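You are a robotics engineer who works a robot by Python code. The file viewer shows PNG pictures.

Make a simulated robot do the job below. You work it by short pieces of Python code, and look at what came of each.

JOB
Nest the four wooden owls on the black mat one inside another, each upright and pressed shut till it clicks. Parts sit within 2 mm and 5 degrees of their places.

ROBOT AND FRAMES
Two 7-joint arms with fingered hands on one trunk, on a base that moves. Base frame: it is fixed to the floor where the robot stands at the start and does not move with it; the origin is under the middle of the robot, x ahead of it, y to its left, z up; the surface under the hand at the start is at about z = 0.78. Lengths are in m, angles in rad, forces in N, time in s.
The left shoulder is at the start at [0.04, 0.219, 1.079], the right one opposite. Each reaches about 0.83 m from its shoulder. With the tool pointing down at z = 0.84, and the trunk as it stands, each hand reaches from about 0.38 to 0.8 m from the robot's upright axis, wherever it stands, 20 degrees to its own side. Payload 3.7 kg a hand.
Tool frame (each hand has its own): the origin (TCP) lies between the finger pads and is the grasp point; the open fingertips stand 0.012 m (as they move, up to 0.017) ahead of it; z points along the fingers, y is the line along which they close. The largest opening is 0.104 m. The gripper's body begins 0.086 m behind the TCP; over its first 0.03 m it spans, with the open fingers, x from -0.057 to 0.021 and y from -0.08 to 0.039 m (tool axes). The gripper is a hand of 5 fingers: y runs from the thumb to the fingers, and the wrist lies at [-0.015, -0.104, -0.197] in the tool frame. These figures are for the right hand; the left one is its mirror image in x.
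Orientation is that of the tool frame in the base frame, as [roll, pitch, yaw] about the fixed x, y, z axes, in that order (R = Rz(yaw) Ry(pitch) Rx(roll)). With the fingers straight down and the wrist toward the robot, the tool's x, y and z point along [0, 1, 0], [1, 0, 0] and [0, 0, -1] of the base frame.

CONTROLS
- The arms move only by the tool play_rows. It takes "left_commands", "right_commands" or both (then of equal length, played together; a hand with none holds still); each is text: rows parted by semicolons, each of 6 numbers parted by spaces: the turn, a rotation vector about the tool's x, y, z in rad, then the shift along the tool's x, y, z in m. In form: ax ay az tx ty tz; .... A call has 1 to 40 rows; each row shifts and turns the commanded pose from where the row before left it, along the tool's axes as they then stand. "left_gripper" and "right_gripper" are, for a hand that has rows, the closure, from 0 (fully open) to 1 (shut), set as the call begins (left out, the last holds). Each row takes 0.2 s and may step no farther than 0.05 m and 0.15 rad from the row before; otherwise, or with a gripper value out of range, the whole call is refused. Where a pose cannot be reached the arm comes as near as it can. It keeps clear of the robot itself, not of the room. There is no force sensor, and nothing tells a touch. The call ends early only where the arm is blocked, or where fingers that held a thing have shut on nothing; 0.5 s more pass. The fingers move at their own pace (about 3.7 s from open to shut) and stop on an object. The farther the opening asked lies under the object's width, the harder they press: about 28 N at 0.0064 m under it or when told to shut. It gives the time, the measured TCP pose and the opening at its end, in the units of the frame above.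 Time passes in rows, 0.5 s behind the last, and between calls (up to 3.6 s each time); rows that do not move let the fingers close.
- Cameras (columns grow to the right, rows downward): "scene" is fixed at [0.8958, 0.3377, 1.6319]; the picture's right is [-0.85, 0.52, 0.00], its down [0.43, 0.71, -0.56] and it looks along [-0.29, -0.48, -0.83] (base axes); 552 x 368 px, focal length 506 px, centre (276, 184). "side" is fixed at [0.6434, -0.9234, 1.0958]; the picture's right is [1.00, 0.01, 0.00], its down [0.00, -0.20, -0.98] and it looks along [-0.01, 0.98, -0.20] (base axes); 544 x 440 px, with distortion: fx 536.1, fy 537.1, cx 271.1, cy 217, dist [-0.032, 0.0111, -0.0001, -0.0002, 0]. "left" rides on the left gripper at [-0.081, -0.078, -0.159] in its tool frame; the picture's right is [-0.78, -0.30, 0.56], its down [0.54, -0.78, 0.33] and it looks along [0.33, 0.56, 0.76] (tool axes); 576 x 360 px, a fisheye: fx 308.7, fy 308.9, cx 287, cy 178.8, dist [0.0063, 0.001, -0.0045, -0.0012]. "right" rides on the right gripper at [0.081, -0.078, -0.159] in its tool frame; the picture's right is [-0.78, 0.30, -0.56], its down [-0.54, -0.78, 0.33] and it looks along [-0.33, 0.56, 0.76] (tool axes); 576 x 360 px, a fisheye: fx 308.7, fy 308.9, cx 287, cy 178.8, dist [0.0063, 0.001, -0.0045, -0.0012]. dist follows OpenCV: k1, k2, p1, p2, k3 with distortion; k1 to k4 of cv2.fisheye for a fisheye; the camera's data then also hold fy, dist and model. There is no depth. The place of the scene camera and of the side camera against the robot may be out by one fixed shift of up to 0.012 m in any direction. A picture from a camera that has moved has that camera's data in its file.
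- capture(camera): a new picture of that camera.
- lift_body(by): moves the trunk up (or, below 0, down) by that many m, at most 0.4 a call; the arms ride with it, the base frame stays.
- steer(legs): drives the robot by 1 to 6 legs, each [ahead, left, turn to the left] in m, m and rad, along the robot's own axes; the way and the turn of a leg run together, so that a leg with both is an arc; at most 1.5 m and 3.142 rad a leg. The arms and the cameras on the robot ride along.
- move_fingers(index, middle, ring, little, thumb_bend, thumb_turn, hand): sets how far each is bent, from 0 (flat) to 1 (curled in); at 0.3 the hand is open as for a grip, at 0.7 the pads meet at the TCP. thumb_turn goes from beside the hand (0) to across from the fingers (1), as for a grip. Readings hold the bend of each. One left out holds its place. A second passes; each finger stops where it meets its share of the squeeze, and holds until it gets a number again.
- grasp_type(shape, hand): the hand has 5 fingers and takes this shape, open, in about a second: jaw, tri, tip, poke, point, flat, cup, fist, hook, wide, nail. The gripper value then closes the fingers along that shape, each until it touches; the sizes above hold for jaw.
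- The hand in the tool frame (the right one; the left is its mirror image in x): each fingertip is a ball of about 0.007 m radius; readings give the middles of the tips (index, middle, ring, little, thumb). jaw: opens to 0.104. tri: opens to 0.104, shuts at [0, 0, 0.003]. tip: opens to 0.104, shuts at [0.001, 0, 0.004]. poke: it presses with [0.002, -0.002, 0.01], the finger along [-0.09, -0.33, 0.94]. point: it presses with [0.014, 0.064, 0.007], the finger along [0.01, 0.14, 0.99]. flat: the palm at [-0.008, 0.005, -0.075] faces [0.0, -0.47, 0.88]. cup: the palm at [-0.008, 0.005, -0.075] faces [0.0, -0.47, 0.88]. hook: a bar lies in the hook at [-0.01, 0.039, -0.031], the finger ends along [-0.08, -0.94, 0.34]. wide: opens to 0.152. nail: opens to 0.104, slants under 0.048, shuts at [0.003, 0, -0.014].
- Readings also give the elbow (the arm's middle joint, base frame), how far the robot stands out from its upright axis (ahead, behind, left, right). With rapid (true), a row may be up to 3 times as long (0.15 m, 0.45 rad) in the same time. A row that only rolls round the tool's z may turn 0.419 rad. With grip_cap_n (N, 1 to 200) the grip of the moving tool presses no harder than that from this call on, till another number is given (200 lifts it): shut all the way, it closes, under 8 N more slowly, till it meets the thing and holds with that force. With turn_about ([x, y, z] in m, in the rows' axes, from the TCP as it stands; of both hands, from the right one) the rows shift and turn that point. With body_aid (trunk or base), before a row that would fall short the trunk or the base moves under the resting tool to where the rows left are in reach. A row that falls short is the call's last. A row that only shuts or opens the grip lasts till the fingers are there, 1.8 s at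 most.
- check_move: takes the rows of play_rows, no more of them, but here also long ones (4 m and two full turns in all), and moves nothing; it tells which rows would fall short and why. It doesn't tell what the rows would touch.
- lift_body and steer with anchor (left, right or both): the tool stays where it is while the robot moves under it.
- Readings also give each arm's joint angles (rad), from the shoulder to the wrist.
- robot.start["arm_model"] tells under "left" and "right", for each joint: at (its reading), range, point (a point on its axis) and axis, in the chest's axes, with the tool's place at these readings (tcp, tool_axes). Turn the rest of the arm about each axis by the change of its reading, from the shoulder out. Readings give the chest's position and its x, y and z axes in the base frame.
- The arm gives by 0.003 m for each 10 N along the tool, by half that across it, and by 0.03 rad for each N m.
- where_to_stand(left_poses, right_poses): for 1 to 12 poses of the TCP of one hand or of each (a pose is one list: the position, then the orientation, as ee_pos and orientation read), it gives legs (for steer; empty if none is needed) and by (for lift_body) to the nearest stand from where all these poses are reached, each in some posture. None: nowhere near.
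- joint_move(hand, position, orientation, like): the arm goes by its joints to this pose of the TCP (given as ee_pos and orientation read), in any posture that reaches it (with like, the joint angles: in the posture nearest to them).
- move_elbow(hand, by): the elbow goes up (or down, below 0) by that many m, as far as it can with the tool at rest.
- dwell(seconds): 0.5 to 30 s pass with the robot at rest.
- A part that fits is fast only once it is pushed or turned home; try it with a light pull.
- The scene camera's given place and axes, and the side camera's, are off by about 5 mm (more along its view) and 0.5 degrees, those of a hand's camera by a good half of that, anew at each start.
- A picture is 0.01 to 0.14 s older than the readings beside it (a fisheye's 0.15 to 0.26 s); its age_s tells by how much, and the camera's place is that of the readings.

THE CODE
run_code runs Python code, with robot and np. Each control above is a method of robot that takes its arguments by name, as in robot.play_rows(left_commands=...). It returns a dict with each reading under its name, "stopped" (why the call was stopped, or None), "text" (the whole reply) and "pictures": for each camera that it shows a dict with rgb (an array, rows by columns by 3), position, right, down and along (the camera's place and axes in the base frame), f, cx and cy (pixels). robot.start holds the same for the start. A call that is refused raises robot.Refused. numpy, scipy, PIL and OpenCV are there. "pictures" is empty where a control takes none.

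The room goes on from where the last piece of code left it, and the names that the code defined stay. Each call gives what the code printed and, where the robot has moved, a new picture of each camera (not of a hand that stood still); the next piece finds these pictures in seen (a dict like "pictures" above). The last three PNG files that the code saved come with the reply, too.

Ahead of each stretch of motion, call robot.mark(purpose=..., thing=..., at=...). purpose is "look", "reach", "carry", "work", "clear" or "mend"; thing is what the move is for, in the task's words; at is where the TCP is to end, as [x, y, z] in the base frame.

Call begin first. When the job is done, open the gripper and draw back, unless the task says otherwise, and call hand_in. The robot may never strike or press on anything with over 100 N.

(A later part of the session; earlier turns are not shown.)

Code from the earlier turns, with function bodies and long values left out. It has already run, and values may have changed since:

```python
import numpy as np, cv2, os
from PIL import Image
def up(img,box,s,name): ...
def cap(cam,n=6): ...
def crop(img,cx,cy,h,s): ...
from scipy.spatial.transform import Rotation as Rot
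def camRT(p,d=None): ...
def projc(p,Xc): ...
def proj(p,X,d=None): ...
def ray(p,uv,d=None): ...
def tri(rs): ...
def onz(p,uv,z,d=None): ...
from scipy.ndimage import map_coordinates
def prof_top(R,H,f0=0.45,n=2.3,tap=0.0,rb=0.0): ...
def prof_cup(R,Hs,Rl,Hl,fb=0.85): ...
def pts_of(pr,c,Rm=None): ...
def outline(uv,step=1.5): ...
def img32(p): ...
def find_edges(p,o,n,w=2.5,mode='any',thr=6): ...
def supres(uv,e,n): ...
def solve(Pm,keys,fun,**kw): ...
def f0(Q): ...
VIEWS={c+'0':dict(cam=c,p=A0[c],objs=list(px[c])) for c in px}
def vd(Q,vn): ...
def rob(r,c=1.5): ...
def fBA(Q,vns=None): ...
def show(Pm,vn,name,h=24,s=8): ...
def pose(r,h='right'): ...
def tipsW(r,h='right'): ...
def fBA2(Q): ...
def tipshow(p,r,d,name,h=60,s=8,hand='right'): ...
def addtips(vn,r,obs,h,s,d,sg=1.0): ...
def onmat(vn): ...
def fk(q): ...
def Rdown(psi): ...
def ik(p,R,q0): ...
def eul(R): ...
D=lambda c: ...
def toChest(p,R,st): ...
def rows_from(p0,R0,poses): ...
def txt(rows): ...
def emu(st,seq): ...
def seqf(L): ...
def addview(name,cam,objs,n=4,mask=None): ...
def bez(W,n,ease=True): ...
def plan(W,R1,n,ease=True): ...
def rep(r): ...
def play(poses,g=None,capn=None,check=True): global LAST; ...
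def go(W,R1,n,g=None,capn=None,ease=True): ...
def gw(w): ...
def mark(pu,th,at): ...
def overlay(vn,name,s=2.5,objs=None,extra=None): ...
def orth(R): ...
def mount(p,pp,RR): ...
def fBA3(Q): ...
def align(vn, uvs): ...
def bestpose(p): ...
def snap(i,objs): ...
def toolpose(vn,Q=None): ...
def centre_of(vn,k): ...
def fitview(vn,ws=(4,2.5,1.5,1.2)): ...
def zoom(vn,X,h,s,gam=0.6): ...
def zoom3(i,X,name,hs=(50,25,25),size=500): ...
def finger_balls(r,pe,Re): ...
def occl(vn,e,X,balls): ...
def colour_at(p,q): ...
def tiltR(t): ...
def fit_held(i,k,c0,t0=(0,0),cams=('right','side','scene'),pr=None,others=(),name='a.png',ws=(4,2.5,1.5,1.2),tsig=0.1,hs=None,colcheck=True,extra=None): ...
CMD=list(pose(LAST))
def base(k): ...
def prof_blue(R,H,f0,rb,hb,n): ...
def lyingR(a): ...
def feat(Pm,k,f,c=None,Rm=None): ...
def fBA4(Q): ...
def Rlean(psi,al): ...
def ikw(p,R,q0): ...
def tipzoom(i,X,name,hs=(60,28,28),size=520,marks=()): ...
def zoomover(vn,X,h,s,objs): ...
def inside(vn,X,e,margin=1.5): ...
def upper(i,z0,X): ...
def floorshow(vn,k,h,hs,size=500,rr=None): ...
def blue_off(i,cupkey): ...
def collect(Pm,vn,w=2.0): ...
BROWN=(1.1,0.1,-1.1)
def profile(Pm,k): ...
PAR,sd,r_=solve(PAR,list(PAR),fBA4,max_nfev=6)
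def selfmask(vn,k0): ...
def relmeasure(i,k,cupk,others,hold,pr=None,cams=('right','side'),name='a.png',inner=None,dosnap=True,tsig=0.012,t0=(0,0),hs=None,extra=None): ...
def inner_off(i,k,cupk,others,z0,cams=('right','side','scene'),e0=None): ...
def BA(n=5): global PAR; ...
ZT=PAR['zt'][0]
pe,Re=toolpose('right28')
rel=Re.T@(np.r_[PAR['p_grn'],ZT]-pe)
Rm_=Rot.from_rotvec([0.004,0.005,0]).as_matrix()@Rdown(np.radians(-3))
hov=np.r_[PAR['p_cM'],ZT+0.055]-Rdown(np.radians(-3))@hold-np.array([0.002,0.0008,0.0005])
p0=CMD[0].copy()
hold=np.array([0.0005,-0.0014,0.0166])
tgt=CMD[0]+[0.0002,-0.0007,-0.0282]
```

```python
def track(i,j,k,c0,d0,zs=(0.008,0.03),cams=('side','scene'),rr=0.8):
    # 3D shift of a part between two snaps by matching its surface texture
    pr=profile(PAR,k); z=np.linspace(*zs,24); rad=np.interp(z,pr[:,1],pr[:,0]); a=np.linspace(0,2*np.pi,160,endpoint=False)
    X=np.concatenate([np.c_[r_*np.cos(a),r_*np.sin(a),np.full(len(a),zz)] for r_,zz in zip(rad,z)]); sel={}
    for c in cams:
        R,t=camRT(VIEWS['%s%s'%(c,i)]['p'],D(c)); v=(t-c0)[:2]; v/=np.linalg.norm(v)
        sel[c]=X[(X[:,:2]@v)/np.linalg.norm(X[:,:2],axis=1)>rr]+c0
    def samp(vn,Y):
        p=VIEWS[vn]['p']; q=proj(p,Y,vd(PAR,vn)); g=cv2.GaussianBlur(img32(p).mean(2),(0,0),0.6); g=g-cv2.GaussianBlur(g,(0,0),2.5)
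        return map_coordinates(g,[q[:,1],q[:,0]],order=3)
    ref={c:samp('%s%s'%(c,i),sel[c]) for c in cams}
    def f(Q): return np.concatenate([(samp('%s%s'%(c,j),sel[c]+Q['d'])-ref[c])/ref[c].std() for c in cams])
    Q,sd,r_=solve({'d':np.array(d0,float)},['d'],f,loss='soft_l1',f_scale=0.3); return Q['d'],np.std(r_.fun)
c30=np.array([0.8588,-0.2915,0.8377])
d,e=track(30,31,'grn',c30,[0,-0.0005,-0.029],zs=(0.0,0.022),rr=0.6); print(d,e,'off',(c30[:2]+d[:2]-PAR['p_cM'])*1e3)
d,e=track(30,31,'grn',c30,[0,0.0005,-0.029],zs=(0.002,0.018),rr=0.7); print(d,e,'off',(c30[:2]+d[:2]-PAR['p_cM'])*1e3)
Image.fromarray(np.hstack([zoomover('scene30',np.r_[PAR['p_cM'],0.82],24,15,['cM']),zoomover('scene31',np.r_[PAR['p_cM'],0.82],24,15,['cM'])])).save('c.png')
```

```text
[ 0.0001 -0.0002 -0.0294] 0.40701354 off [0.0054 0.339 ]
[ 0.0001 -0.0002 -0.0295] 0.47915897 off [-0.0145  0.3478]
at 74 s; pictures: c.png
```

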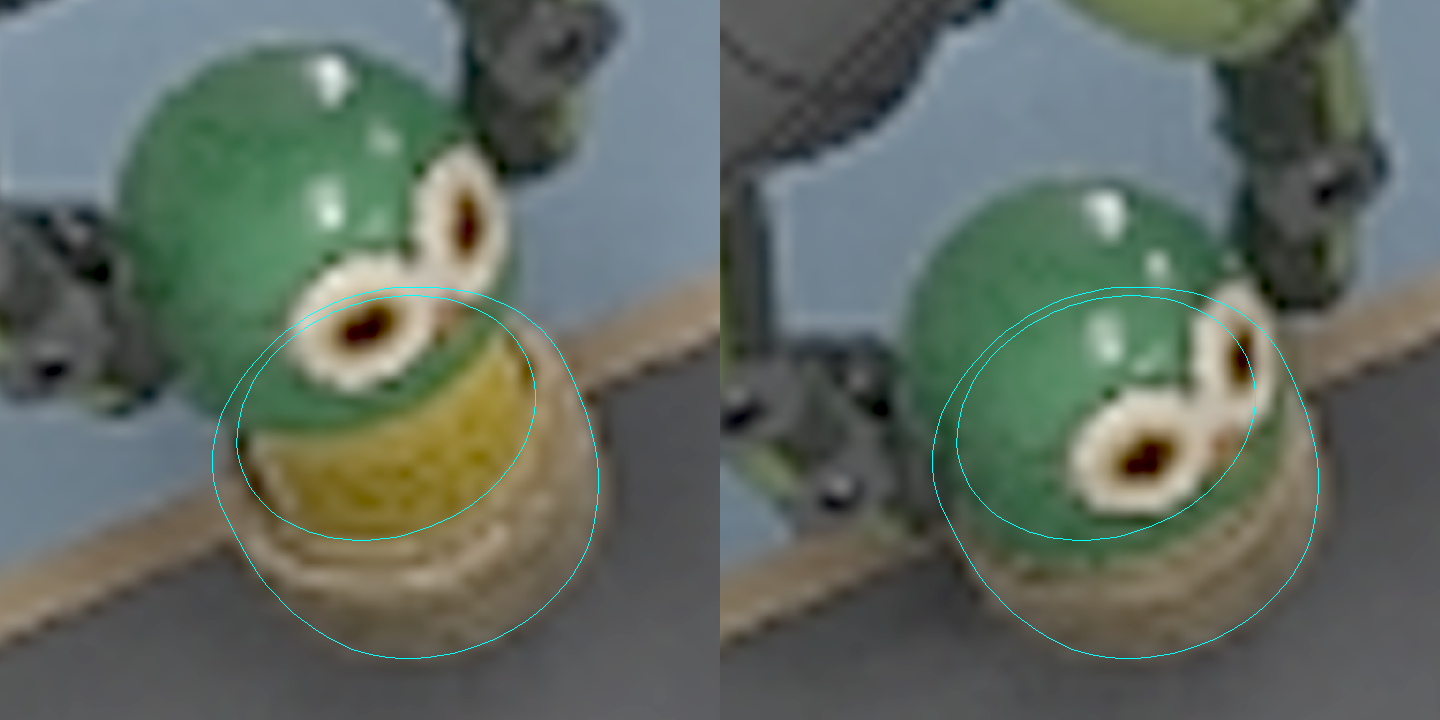

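```python
c31=c30+d
tgt=CMD[0]+[0.0,0.0,-0.0078]
mark('work','green upper half, pressed shut',tgt)
r=go([tgt],None,6,capn=14)
snap(32,[]); VIEWS['right32']['mode']={'cM':BROWN}; PAR['e_right32']=PAR['e_right30'].copy()
cy,ty_=relmeasure(32,'grn','cM',[],hold,dosnap=False,tsig=0.03)
d,e=track(31,32,'grn',c31,[0,0,-0.0055],zs=(0.002,0.022),rr=0.6); print(d,e,'seam',c31[2]+d[2]-ZT)
```

```text
t 75.0 stopped None pos [ 0.8584 -0.2915  0.818 ] err mm [-0.1  2.4  1.8] rot err [-0.0009 -0.0026  0.0046] w 0.0371
  tips [[0.0089, 0.0255, 0.0038], [-0.0094, 0.022, 0.0044], [0.0003, -0.0298, 0.0029]] q [1.052, 1.361, -1.124, 1.314, -2.009, 0.927, -2.524] chest [0.123, -0.0044, 1.0786] elbow [0.48, -0.4083, 1.0443]
  ee-cmd [-0.1  2.4  1.8] cam-cmd [-2.3  1.   3. ] rot ee [-0.0009 -0.0026  0.0046] rot cam [ 0.0014 -0.0007  0.0024]
right32 tool [ 0.8599 -0.2931  0.8194] minus cmd mm [1.4 0.8 3.2] [-0.0014 -0.0045  0.0044]
grn base centre [ 0.8587 -0.2922  0.803 ] sd [0.0003 0.0003 0.0002] tilt deg [ 1.5733 -1.5211] sd [0.9141 1.0484] | in tool [ 0.0008 -0.0013  0.0163] axis [-0.0261 -0.0259 -0.9993]
>> off mm [-0.26 -0.15] by hold [-0.38 -0.43] bottom over lip -3.94 over shoulder 0.31
[-0.0008  0.0007 -0.0049] 0.33193585 seam 0.02194436447711523
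at 75 s; pictures: scene, right, side, a.png, b.png
```

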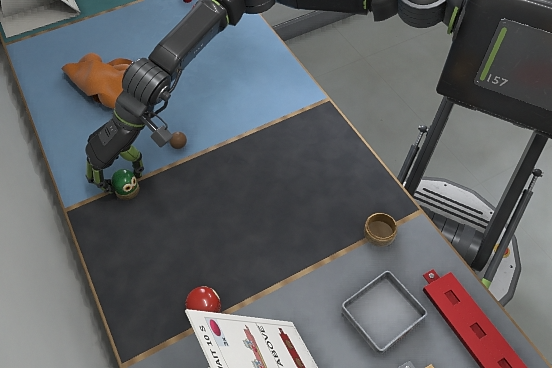

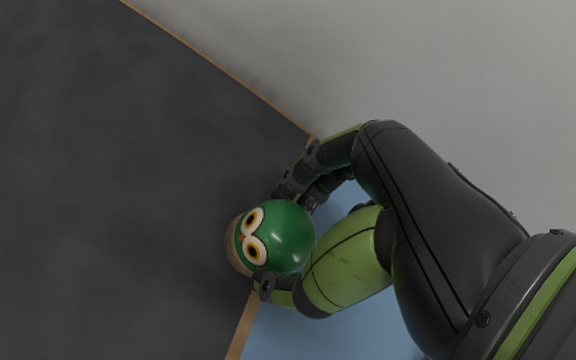

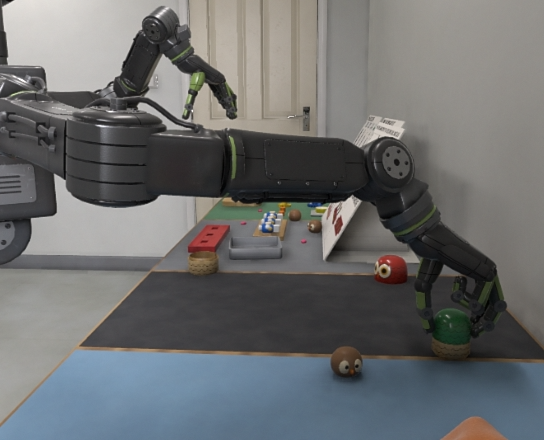

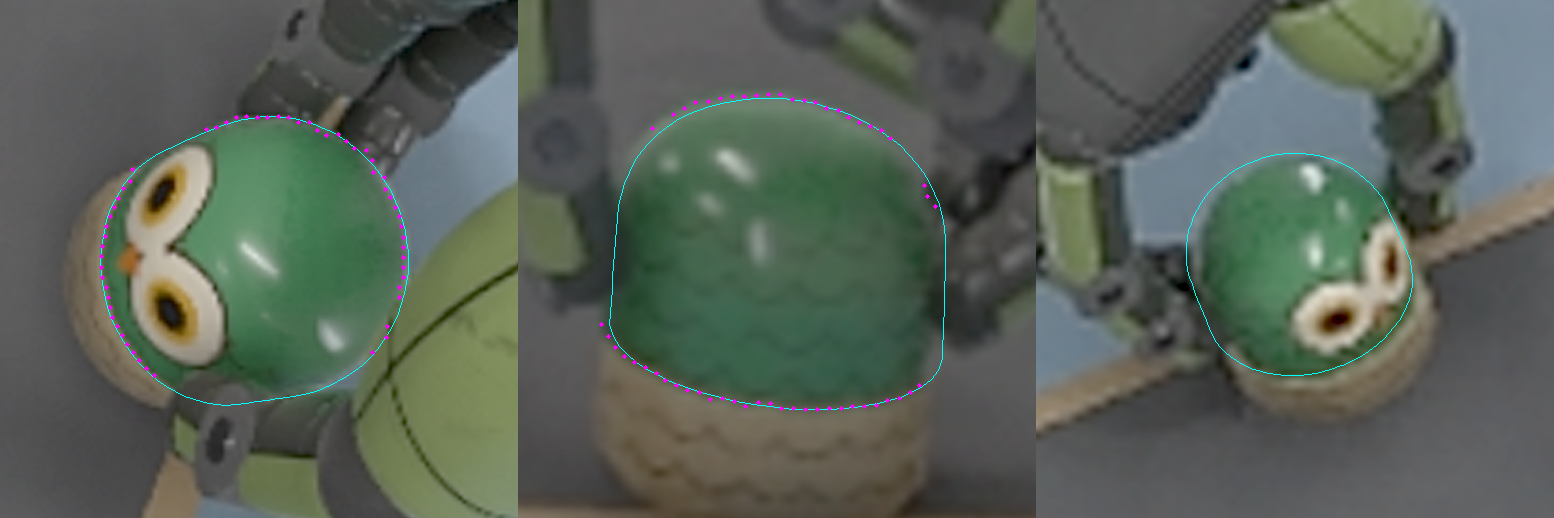

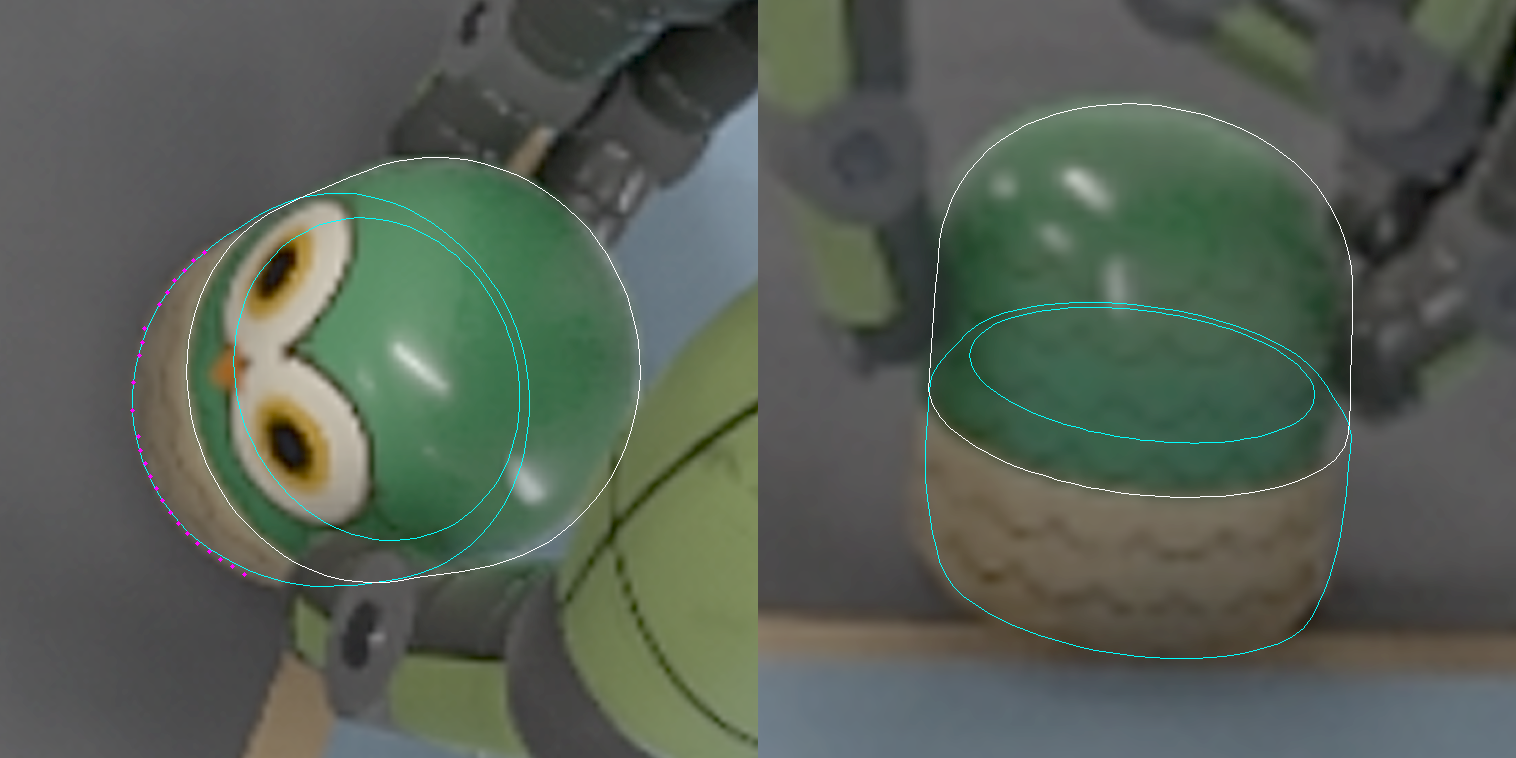

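```python
c32=c31+d
r=go([CMD[0]+[0,0,-0.0024]],None,3)
snap(33,[]); d,e=track(32,33,'grn',c32,[0,0,0.0001],zs=(0.002,0.022),rr=0.6); print(d,e,'seam',c32[2]+d[2]-ZT)
tgt=CMD[0]+[0,0,0.012]
mark('work','green owl, light pull to check the click',tgt)
r=go([tgt],None,5)
snap(34,[]); d,e=track(32,34,'grn',c32,[0,0,0.007],zs=(0.002,0.022),rr=0.6); print(d,e)
Image.fromarray(np.hstack([zoom('side%d'%i,c32+[0,0,0.008],36,7)[0] for i in (32,33,34)])).save('a.png')
Image.fromarray(np.hstack([(255*(crop(VIEWS['right%d'%i]['p']['rgb'],268,240,56,4.5)/255.)**0.6).astype(np.uint8) for i in (32,33,34)])).save('b.png')
```

```text
t 75.7 stopped None pos [ 0.8558 -0.2933  0.8176] err mm [-2.7  0.6  3.8] rot err [-0.0009 -0.0026  0.0036] w 0.0372
  tips [[0.0092, 0.0228, 0.0032], [-0.0093, 0.0232, 0.0028], [0.0003, -0.0298, 0.0029]] q [1.051, 1.356, -1.124, 1.307, -2.007, 0.925, -2.527] chest [0.123, -0.0045, 1.0784] elbow [0.4814, -0.4069, 1.0441]
  ee-cmd [-2.7  0.6  3.8] cam-cmd [-1.2  0.5  5. ] rot ee [-0.0009 -0.0026  0.0036] rot cam [ 0.0024 -0.0015  0.0026]
[-0.0001  0.0001 -0.0003] 0.22113104 seam 0.021675905481425284
t 76.9 stopped None pos [ 0.8569 -0.2941  0.8262] err mm [-1.6 -0.2  0.4] rot err [-0.0018 -0.0005  0.0046] w 0.037
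  tips [[0.0092, 0.0228, 0.0032], [-0.0093, 0.0232, 0.0028], [0.0003, -0.0298, 0.0029]] q [1.063, 1.367, -1.115, 1.319, -2.002, 0.948, -2.532] chest [0.1251, -0.0062, 1.0778] elbow [0.479, -0.4096, 1.0469]
  ee-cmd [-1.6 -0.2  0.4] cam-cmd [-2.7  0.3 -0.6] rot ee [-0.0018 -0.0005  0.0046] rot cam [-0.0005  0.0011  0.0028]
[-0.0009 -0.0008  0.0066] 0.26618394
at 77 s; pictures: scene, right, side, a.png, b.png
```

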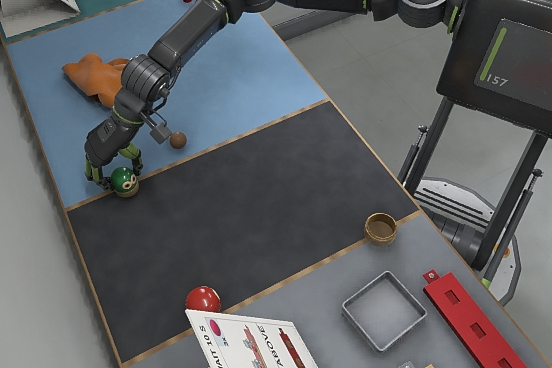

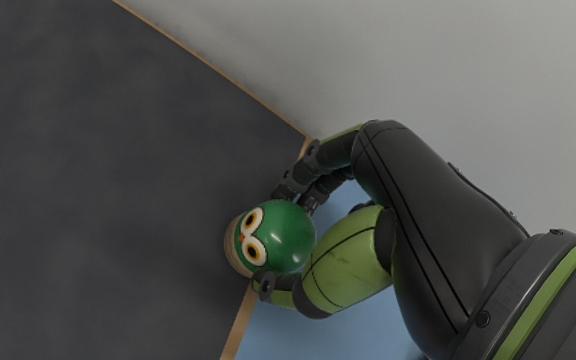

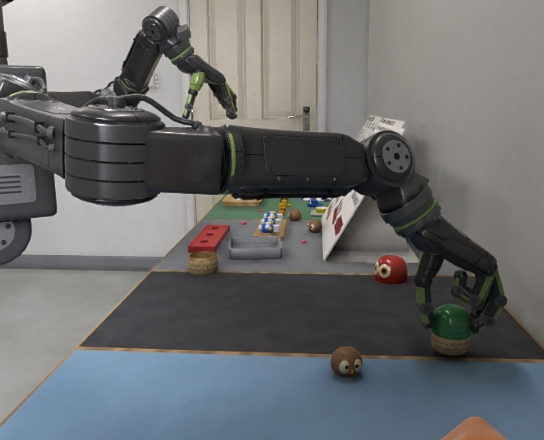

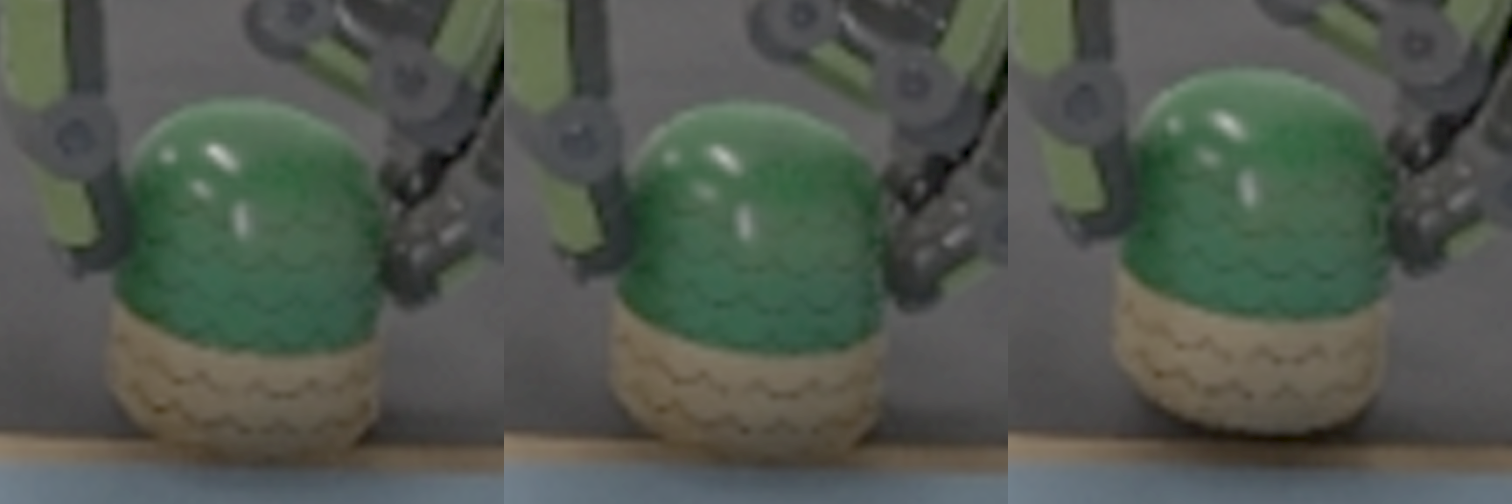

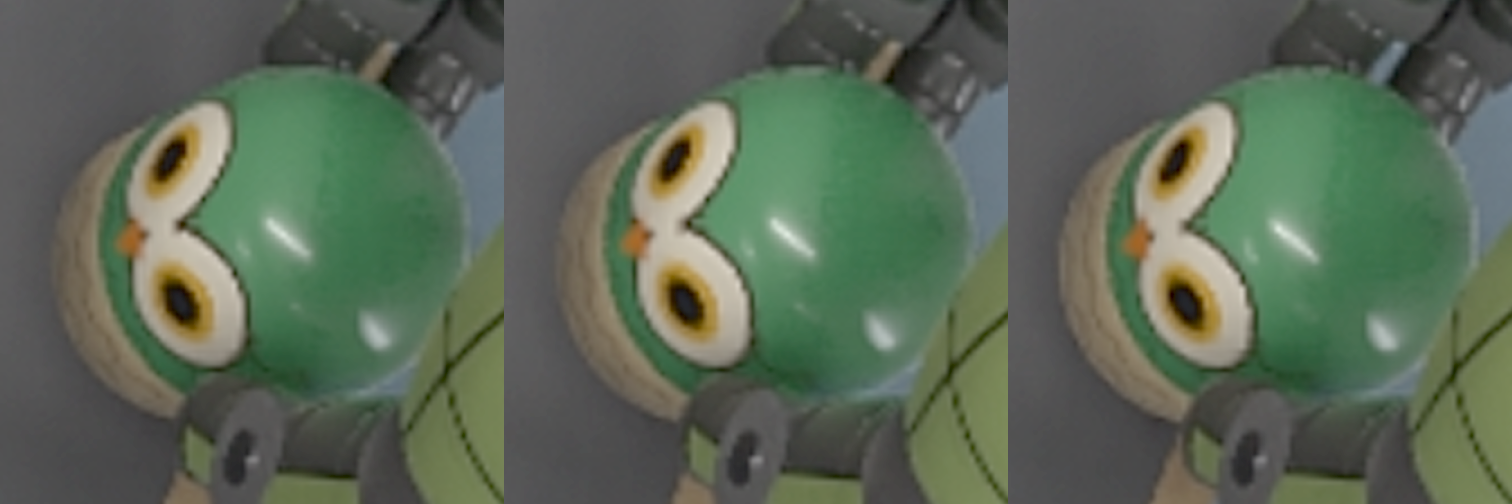

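```python
hold=np.array([0.0004,-0.0014,0.0166]); HSg=0.0217
for ps in (76,80,84):
    RL=Rdown(np.radians(ps))
    hov=np.r_[PAR['p_cL'],ZT+0.032+0.010+HSg]-RL@hold
    p0=CMD[0].copy()
    W=[p0+[0,0,0.035],np.r_[p0[:2]*0.5+hov[:2]*0.5,0.872],np.r_[hov[:2]+[0.012,-0.011],0.874],hov]
    poses=plan(W,RL,22)
    c=robot.check_move(right_commands=txt(rows_from(*CMD,poses+[(hov+[-0.004,-0.004,0.012],RL),(hov-[0,0,0.04],RL)])))['text'].split('\n')[0]; print(ps,c)
    if c.startswith('every'): break
print('mat edge',[onz(VIEWS['right14']['p'],uv,ZT,vd(PAR,'right14')) for uv in [(130,59.5),(220,79)]])
if c.startswith('every'):
    mark('carry','green owl into the large lower half',hov-[0,0,0.036])
    r=play(poses,capn=11)
    snap(35,[]); VIEWS['right35']['mode']={'cL':BROWN}; PAR['e_right35']=PAR['e_right14'].copy()
    cy,ty_=relmeasure(35,'grn','cL',[],hold,dosnap=False,tsig=0.006)
```

```text
76 every row is in reach
mat edge [array([0.4579, 0.0482, 0.7814]), array([0.5376, 0.044 , 0.7814])]
t 81.8 stopped None pos [0.4933 0.056  0.8625] err mm [-0.3  1.7  0.8] rot err [-0.0025 -0.0035 -0.0012] w 0.0372
  tips [[0.0091, 0.0257, 0.0044], [-0.0096, 0.023, 0.0038], [0.0009, -0.0303, 0.0033]] q [1.133, 1.056, -1.155, 2.424, -2.004, 1.182, -2.616] chest [0.1237, -0.0035, 1.0778] elbow [0.5311, -0.3356, 1.0132]
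  ee-cmd [-0.3  1.7  0.8] cam-cmd [-0.7  0.1  1.4] rot ee [-0.0025 -0.0035 -0.0012] rot cam [-0.0038 -0.0011 -0.0033]
right35 tool [0.493  0.0529 0.8621] minus cmd mm [-0.7 -1.4  0.4] [-0.0057 -0.0022 -0.0029]
grn base centre [0.4914 0.0505 0.8474] sd [0.0002 0.0002 0.0003] tilt deg [-0.0413  0.0034] sd [0.3349 0.3333] | in tool [ 0.001  -0.0026  0.0147] axis [-0.0034 -0.0043 -1.    ]
>> off mm [-1.52 -2.48] by hold [-0.66 -1.47] bottom over lip 34.35 over shoulder 38.63
at 82 s; pictures: scene, right, side, a.png, b.png
```

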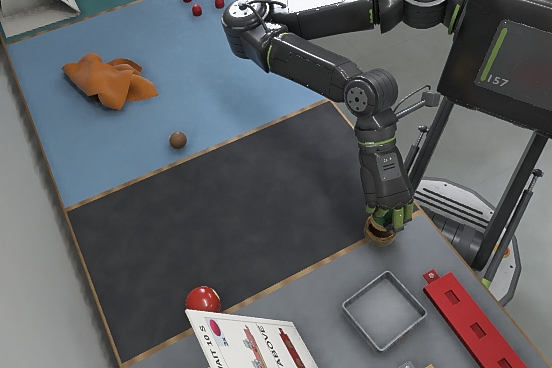

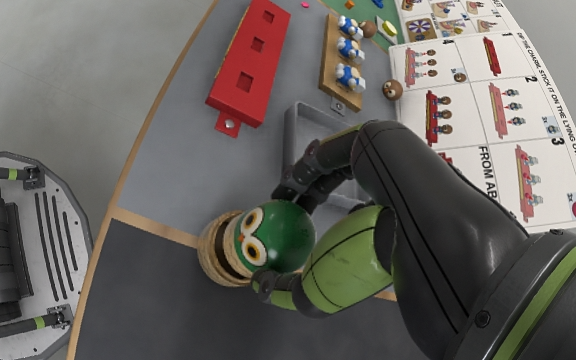

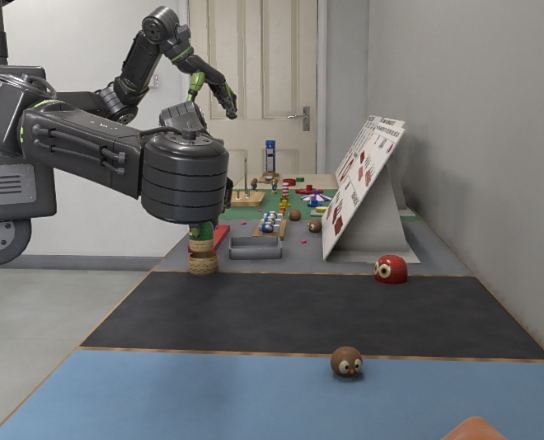

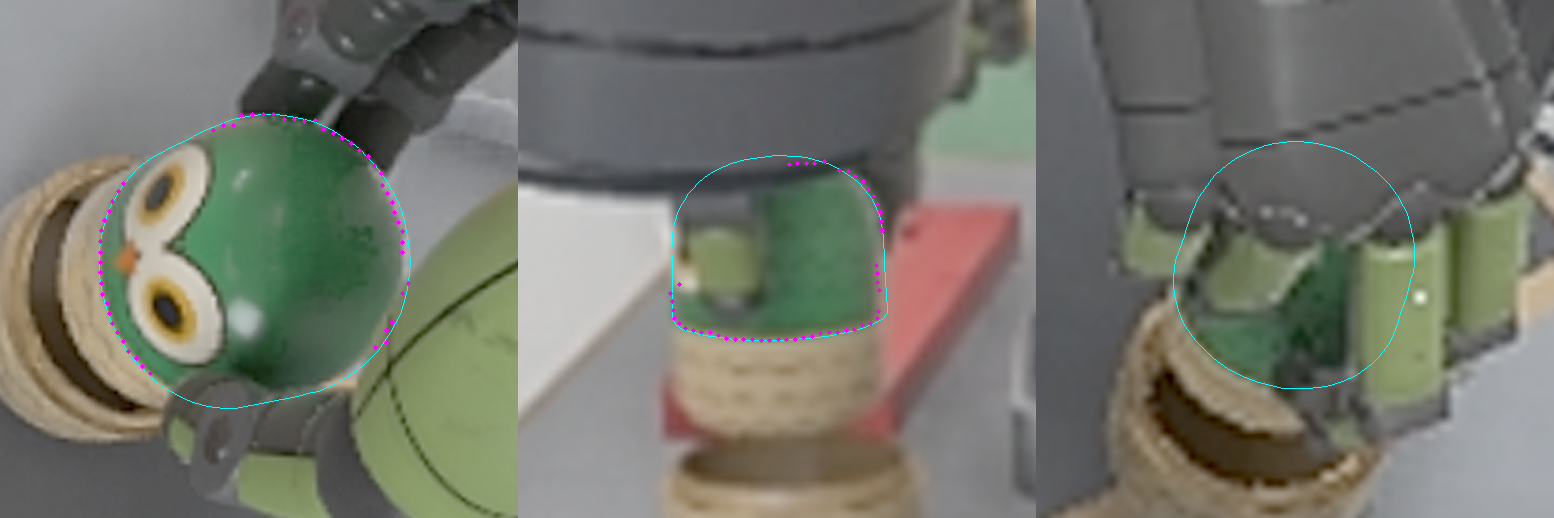

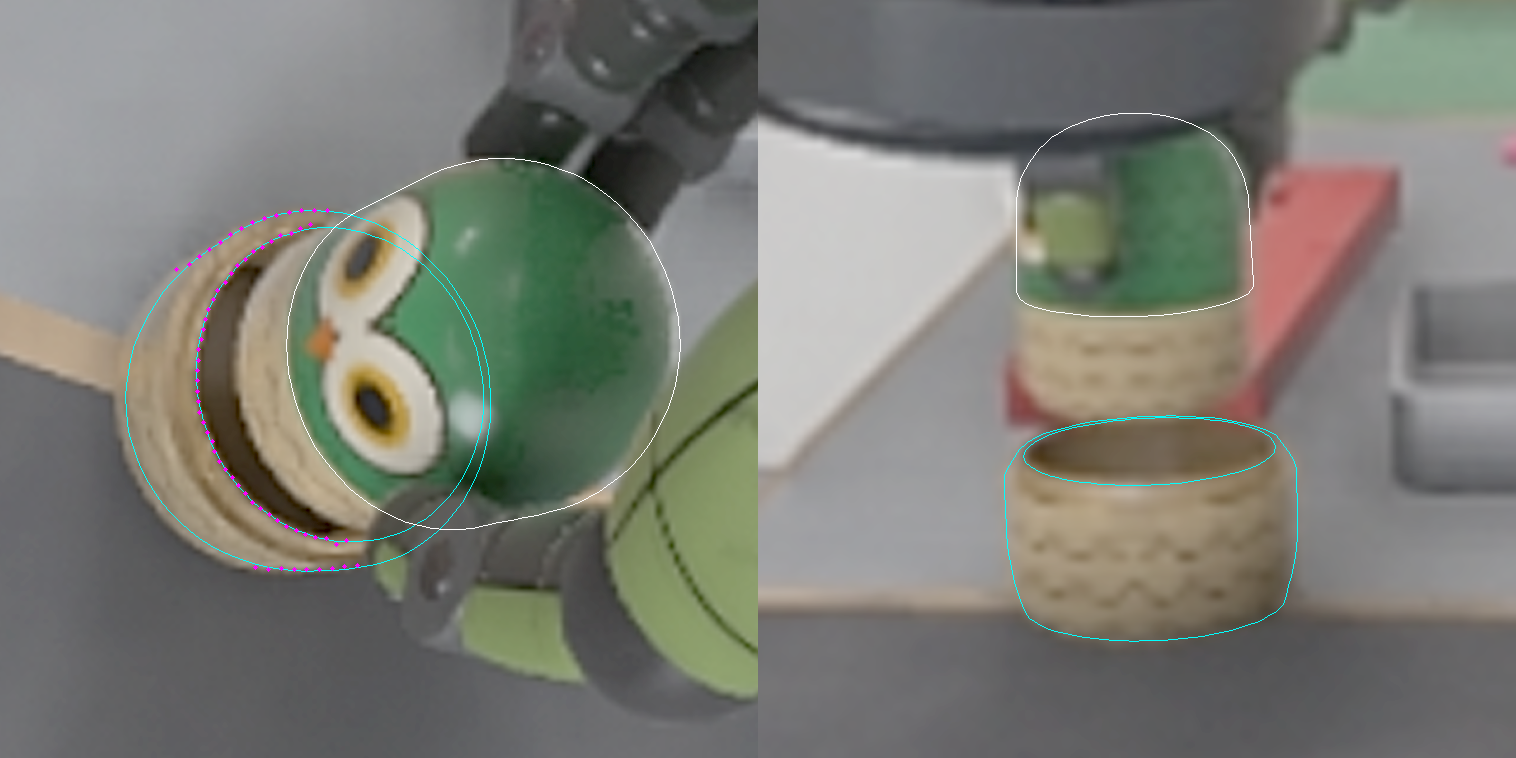

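```python
c35=cy.copy()
tgt=CMD[0]+[0.0014,0.0022,-0.0150]
r=go([np.r_[tgt[:2],CMD[0][2]-0.003],tgt],None,5)
snap(36,[]); VIEWS['right36']['mode']={'cL':BROWN}; PAR['e_right36']=PAR['e_right35'].copy()
cy,ty_=relmeasure(36,'grn','cL',[],hold,dosnap=False,tsig=0.006)
```

```text
t 83.3 stopped None pos [0.4939 0.0586 0.8471] err mm [-1.1  2.1  0.4] rot err [-0.0025 -0.0035 -0.0022] w 0.0372
  tips [[0.0091, 0.0257, 0.0044], [-0.0096, 0.023, 0.0038], [0.0009, -0.0303, 0.0033]] q [1.093, 1.051, -1.178, 2.414, -2.059, 1.154, -2.618] chest [0.1237, -0.0036, 1.0778] elbow [0.5326, -0.3354, 1.0023]
  ee-cmd [-1.1  2.1  0.4] cam-cmd [-1.5 -0.6  2.8] rot ee [-0.0025 -0.0035 -0.0022] rot cam [-0.0015 -0.0004 -0.0025]
right36 tool [0.4942 0.0555 0.8466] minus cmd mm [-0.9 -1.  -0.1] [-0.0039 -0.0029 -0.0033]
grn base centre [0.4927 0.0533 0.8316] sd [0.0002 0.0002 0.0003] tilt deg [ 0.0016 -0.0458] sd [0.3346 0.3345] | in tool [ 0.001  -0.0024  0.015 ] axis [-0.003  -0.0033 -1.    ]
>> off mm [-0.22  0.32] by hold [0.58 1.16] bottom over lip 18.52 over shoulder 22.8
at 83 s; pictures: scene, right, side, a.png, b.png
```

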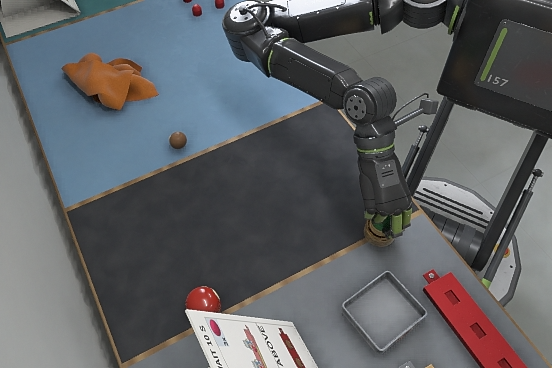

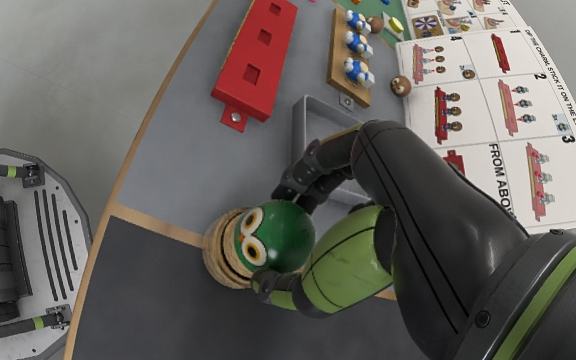

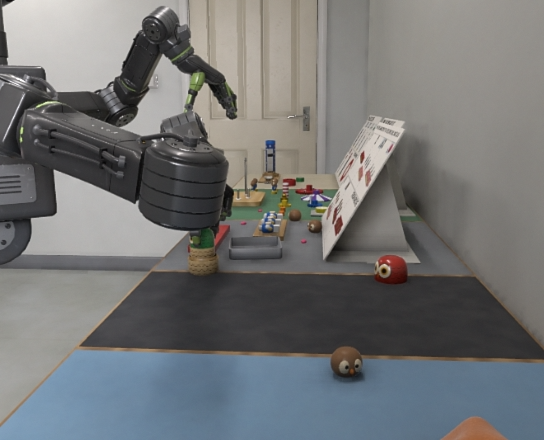

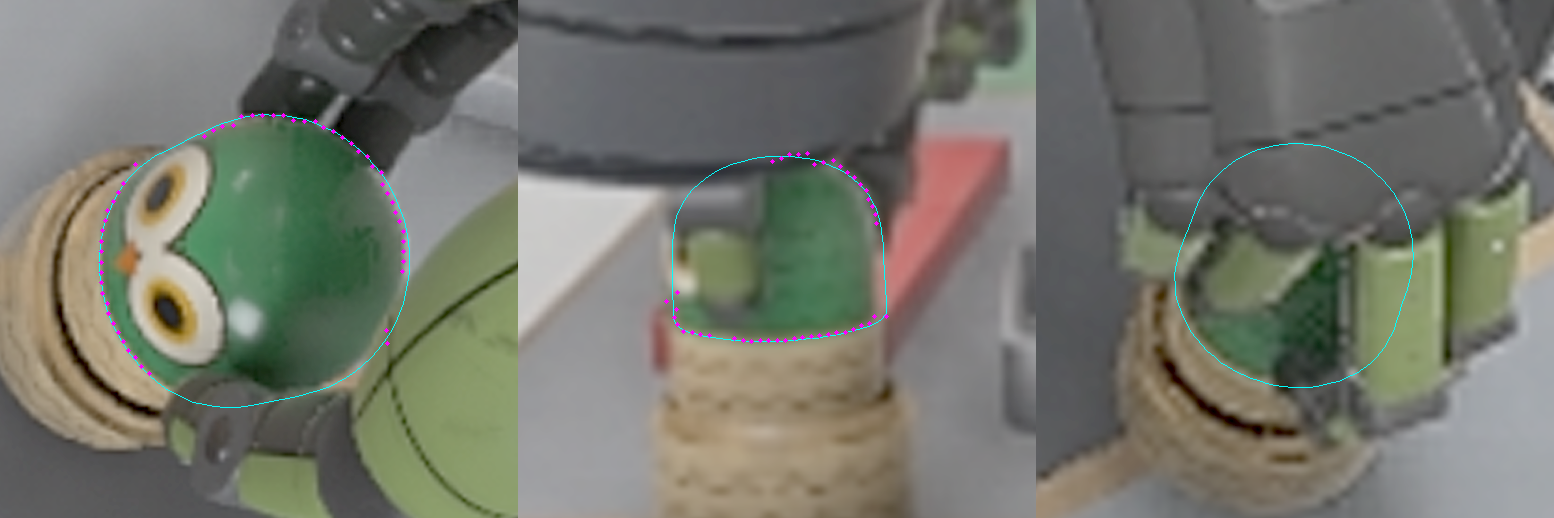

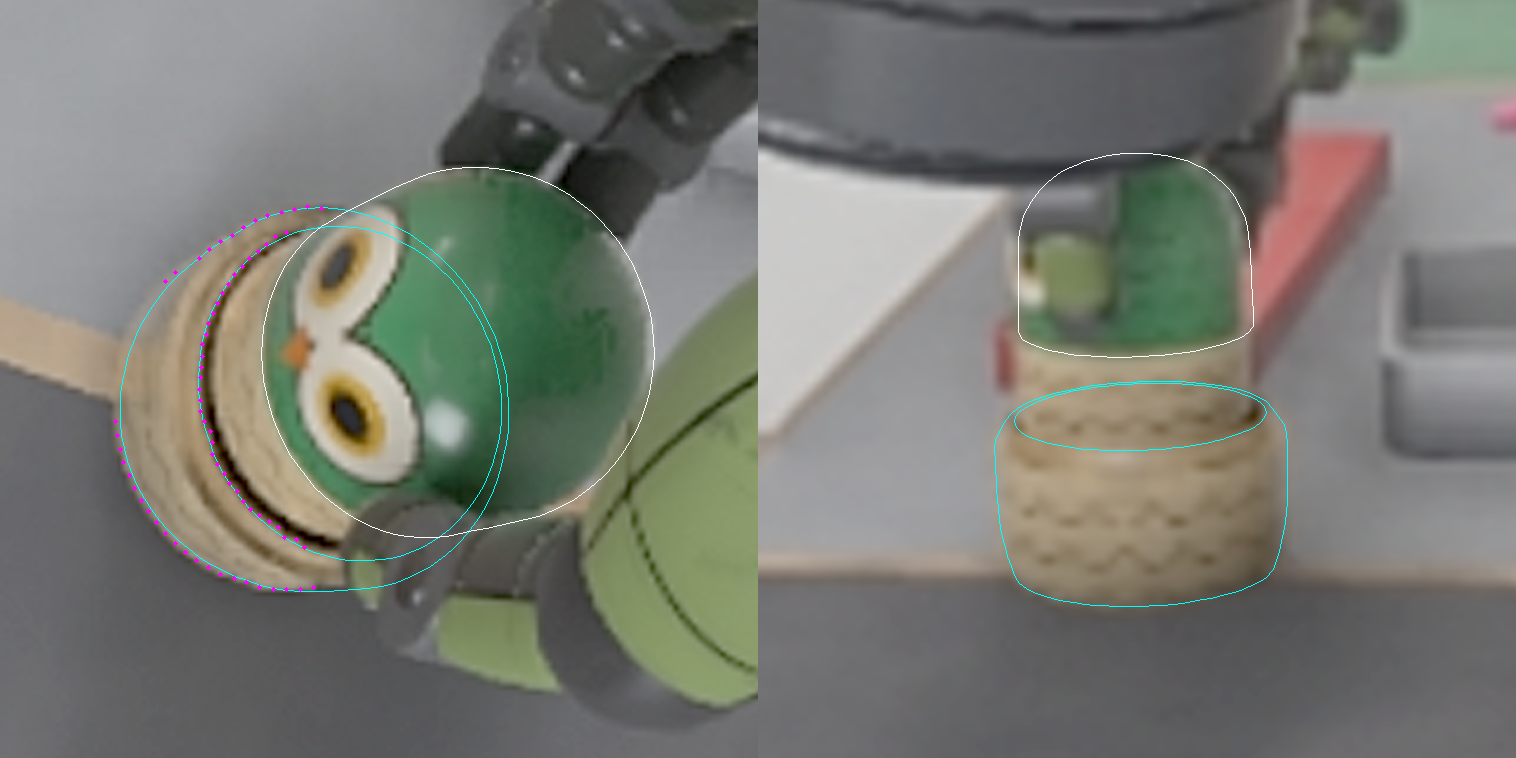

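```python
tgt=CMD[0]+[0.0002,-0.0005,-0.0222]
r=go([tgt],None,7)
snap(37,[]); VIEWS['right37']['mode']={'cL':BROWN}; PAR['e_right37']=PAR['e_right36'].copy()
cy,ty_=relmeasure(37,'grn','cL',[],np.array([0.0008,-0.0021,0.0155]),dosnap=False,tsig=0.006,extra=upper(37,0.81,PAR['p_cL']))
```

```text
t 85.8 stopped None pos [0.4959 0.0585 0.8249] err mm [0.7 2.5 0.4] rot err [-0.0025 -0.0035 -0.0022] w 0.0363
  tips [[0.0091, 0.0257, 0.0044], [-0.0096, 0.023, 0.0038], [-0.0001, -0.0295, 0.0029]] q [1.035, 1.051, -1.21, 2.393, -2.135, 1.108, -2.628] chest [0.1237, -0.0035, 1.0778] elbow [0.5241, -0.3363, 0.9957]
  ee-cmd [0.7 2.5 0.4] cam-cmd [1.4 1.7 0. ] rot ee [-0.0025 -0.0035 -0.0022] rot cam [-0.0027 -0.003  -0.0027]
right37 tool [0.4959 0.0562 0.8243] minus cmd mm [ 0.7  0.2 -0.1] [-0.0045 -0.0029 -0.0032]
grn base centre [0.4943 0.0548 0.8078] sd [0.0004 0.0003 0.0005] tilt deg [0.0094 0.0057] sd [0.3434 0.3431] | in tool [ 0.0013 -0.0017  0.0165] axis [-0.004  -0.0038 -1.    ]
>> off mm [1.38 1.82] by hold [1.79 1.26] bottom over lip -5.24 over shoulder -0.96
at 86 s; pictures: scene, right, side, a.png, b.png
```

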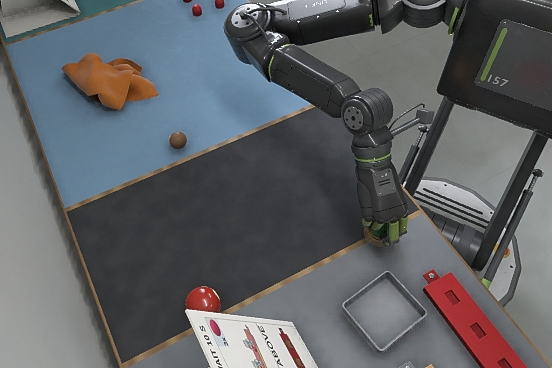

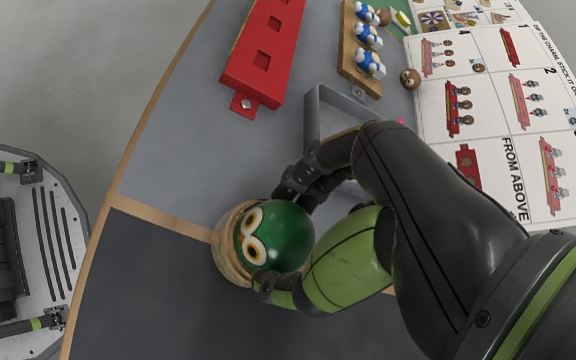

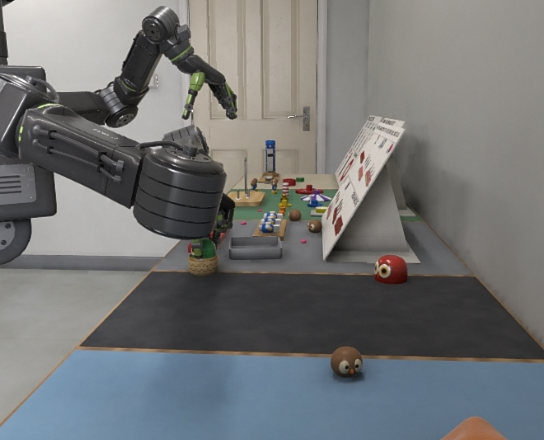

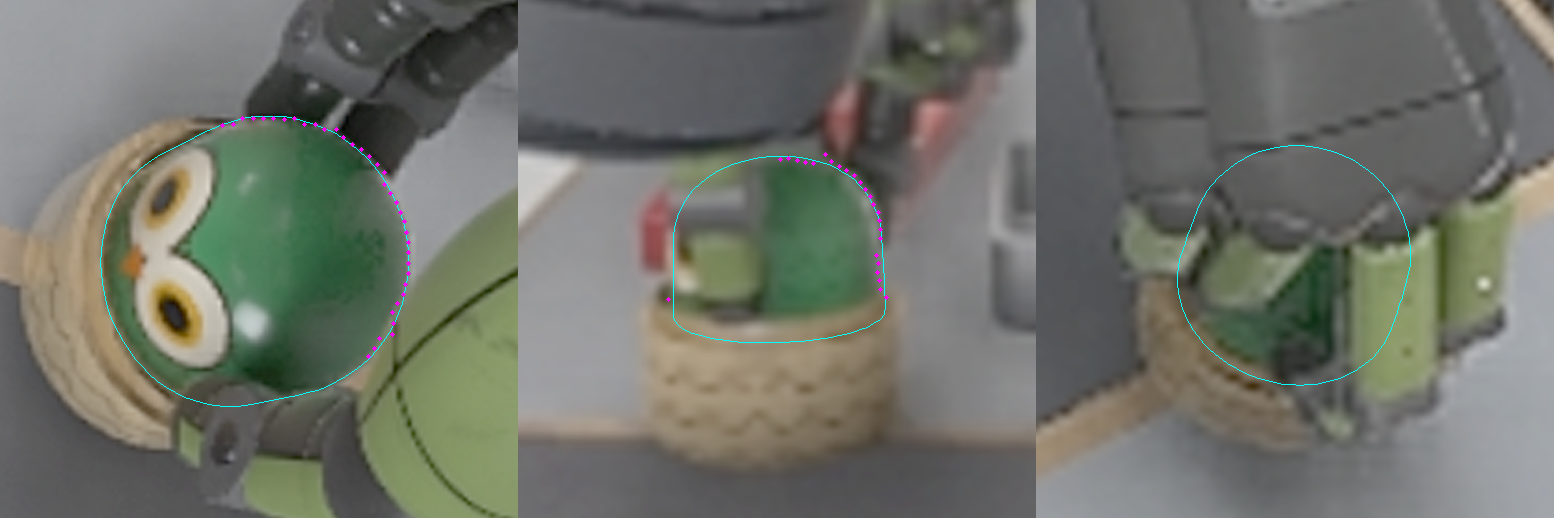

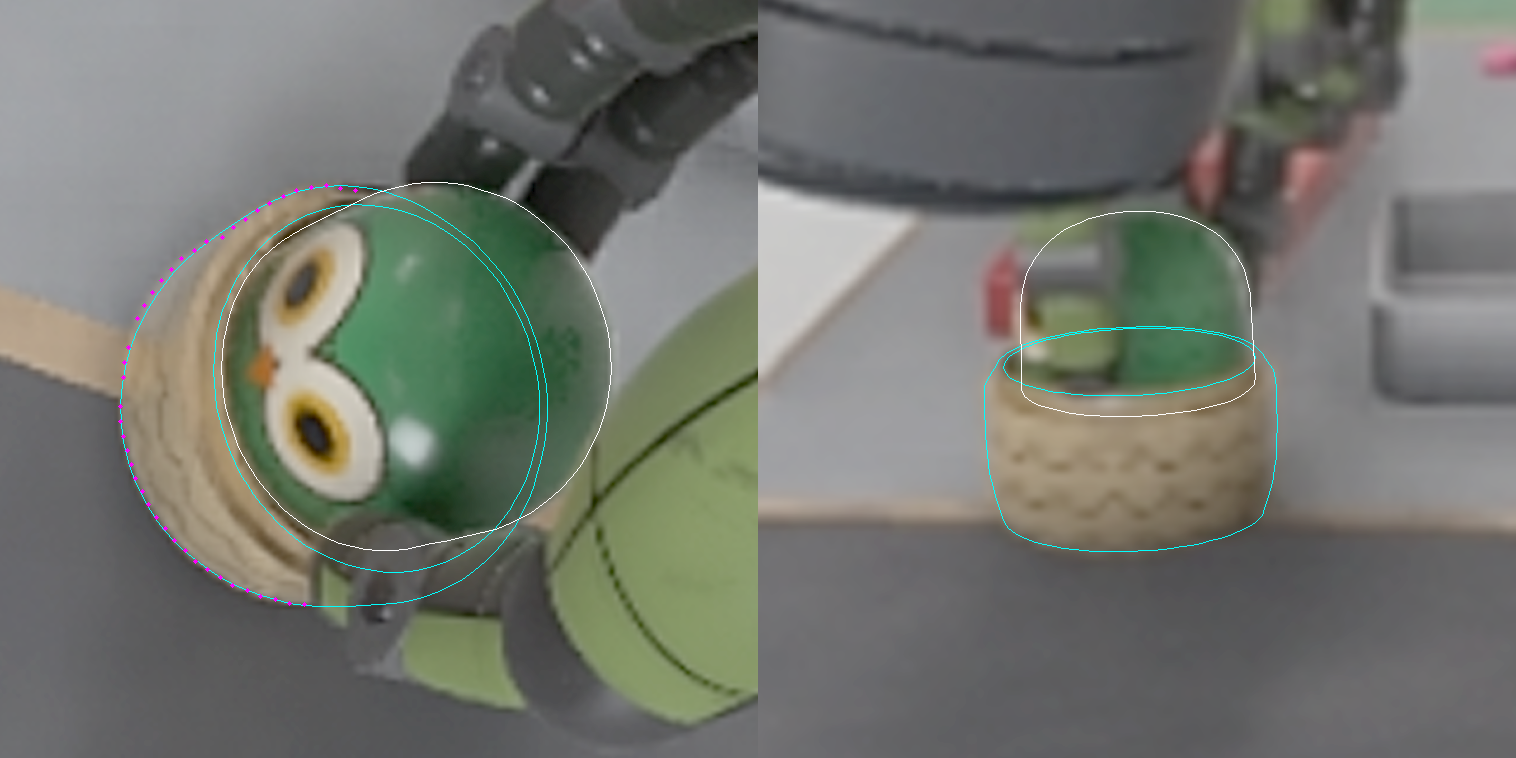

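```python
r=go([CMD[0]+[-0.0014,-0.0008,0.0001]],None,3)
snap(38,[]); VIEWS['right38']['mode']={'cL':BROWN}; PAR['e_right38']=PAR['e_right37'].copy()
cy,ty_=relmeasure(38,'grn','cL',[],np.array([0.0008,-0.0021,0.0155]),dosnap=False,tsig=0.006,extra=upper(38,0.81,PAR['p_cL']))
Image.fromarray(np.hstack([(255*(crop(VIEWS['right%d'%i]['p']['rgb'],262,242,56,6.8)/255.)**0.7).astype(np.uint8) for i in (37,38)])).save('c.png')
```

```text
t 86.7 stopped None pos [0.4942 0.0553 0.8245] err mm [ 0.4  0.1 -0.1] rot err [-0.0025 -0.0035 -0.0022] w 0.0363
  tips [[0.0091, 0.0257, 0.0044], [-0.0096, 0.023, 0.0038], [-0.0001, -0.0295, 0.0029]] q [1.031, 1.058, -1.21, 2.403, -2.136, 1.108, -2.625] chest [0.1237, -0.0035, 1.0778] elbow [0.5254, -0.3368, 0.9937]
  ee-cmd [ 0.4  0.1 -0.1] cam-cmd [0.2 0.9 0. ] rot ee [-0.0025 -0.0035 -0.0022] rot cam [-0.0024 -0.0029 -0.0024]
right38 tool [0.4948 0.0543 0.8241] minus cmd mm [ 1.  -0.8 -0.4] [-0.0035 -0.0036 -0.0029]
grn base centre [0.494  0.0535 0.8067] sd [0.0003 0.0003 0.0004] tilt deg [ 0.0229 -0.0338] sd [0.3433 0.341 ] | in tool [ 0.0007 -0.001   0.0174] axis [-0.0039 -0.0031 -1.    ]
>> off mm [1.04 0.45] by hold [ 0.68 -0.58] bottom over lip -6.34 over shoulder -2.06
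at 87 s; pictures: scene, side, a.png, b.png, c.png
```

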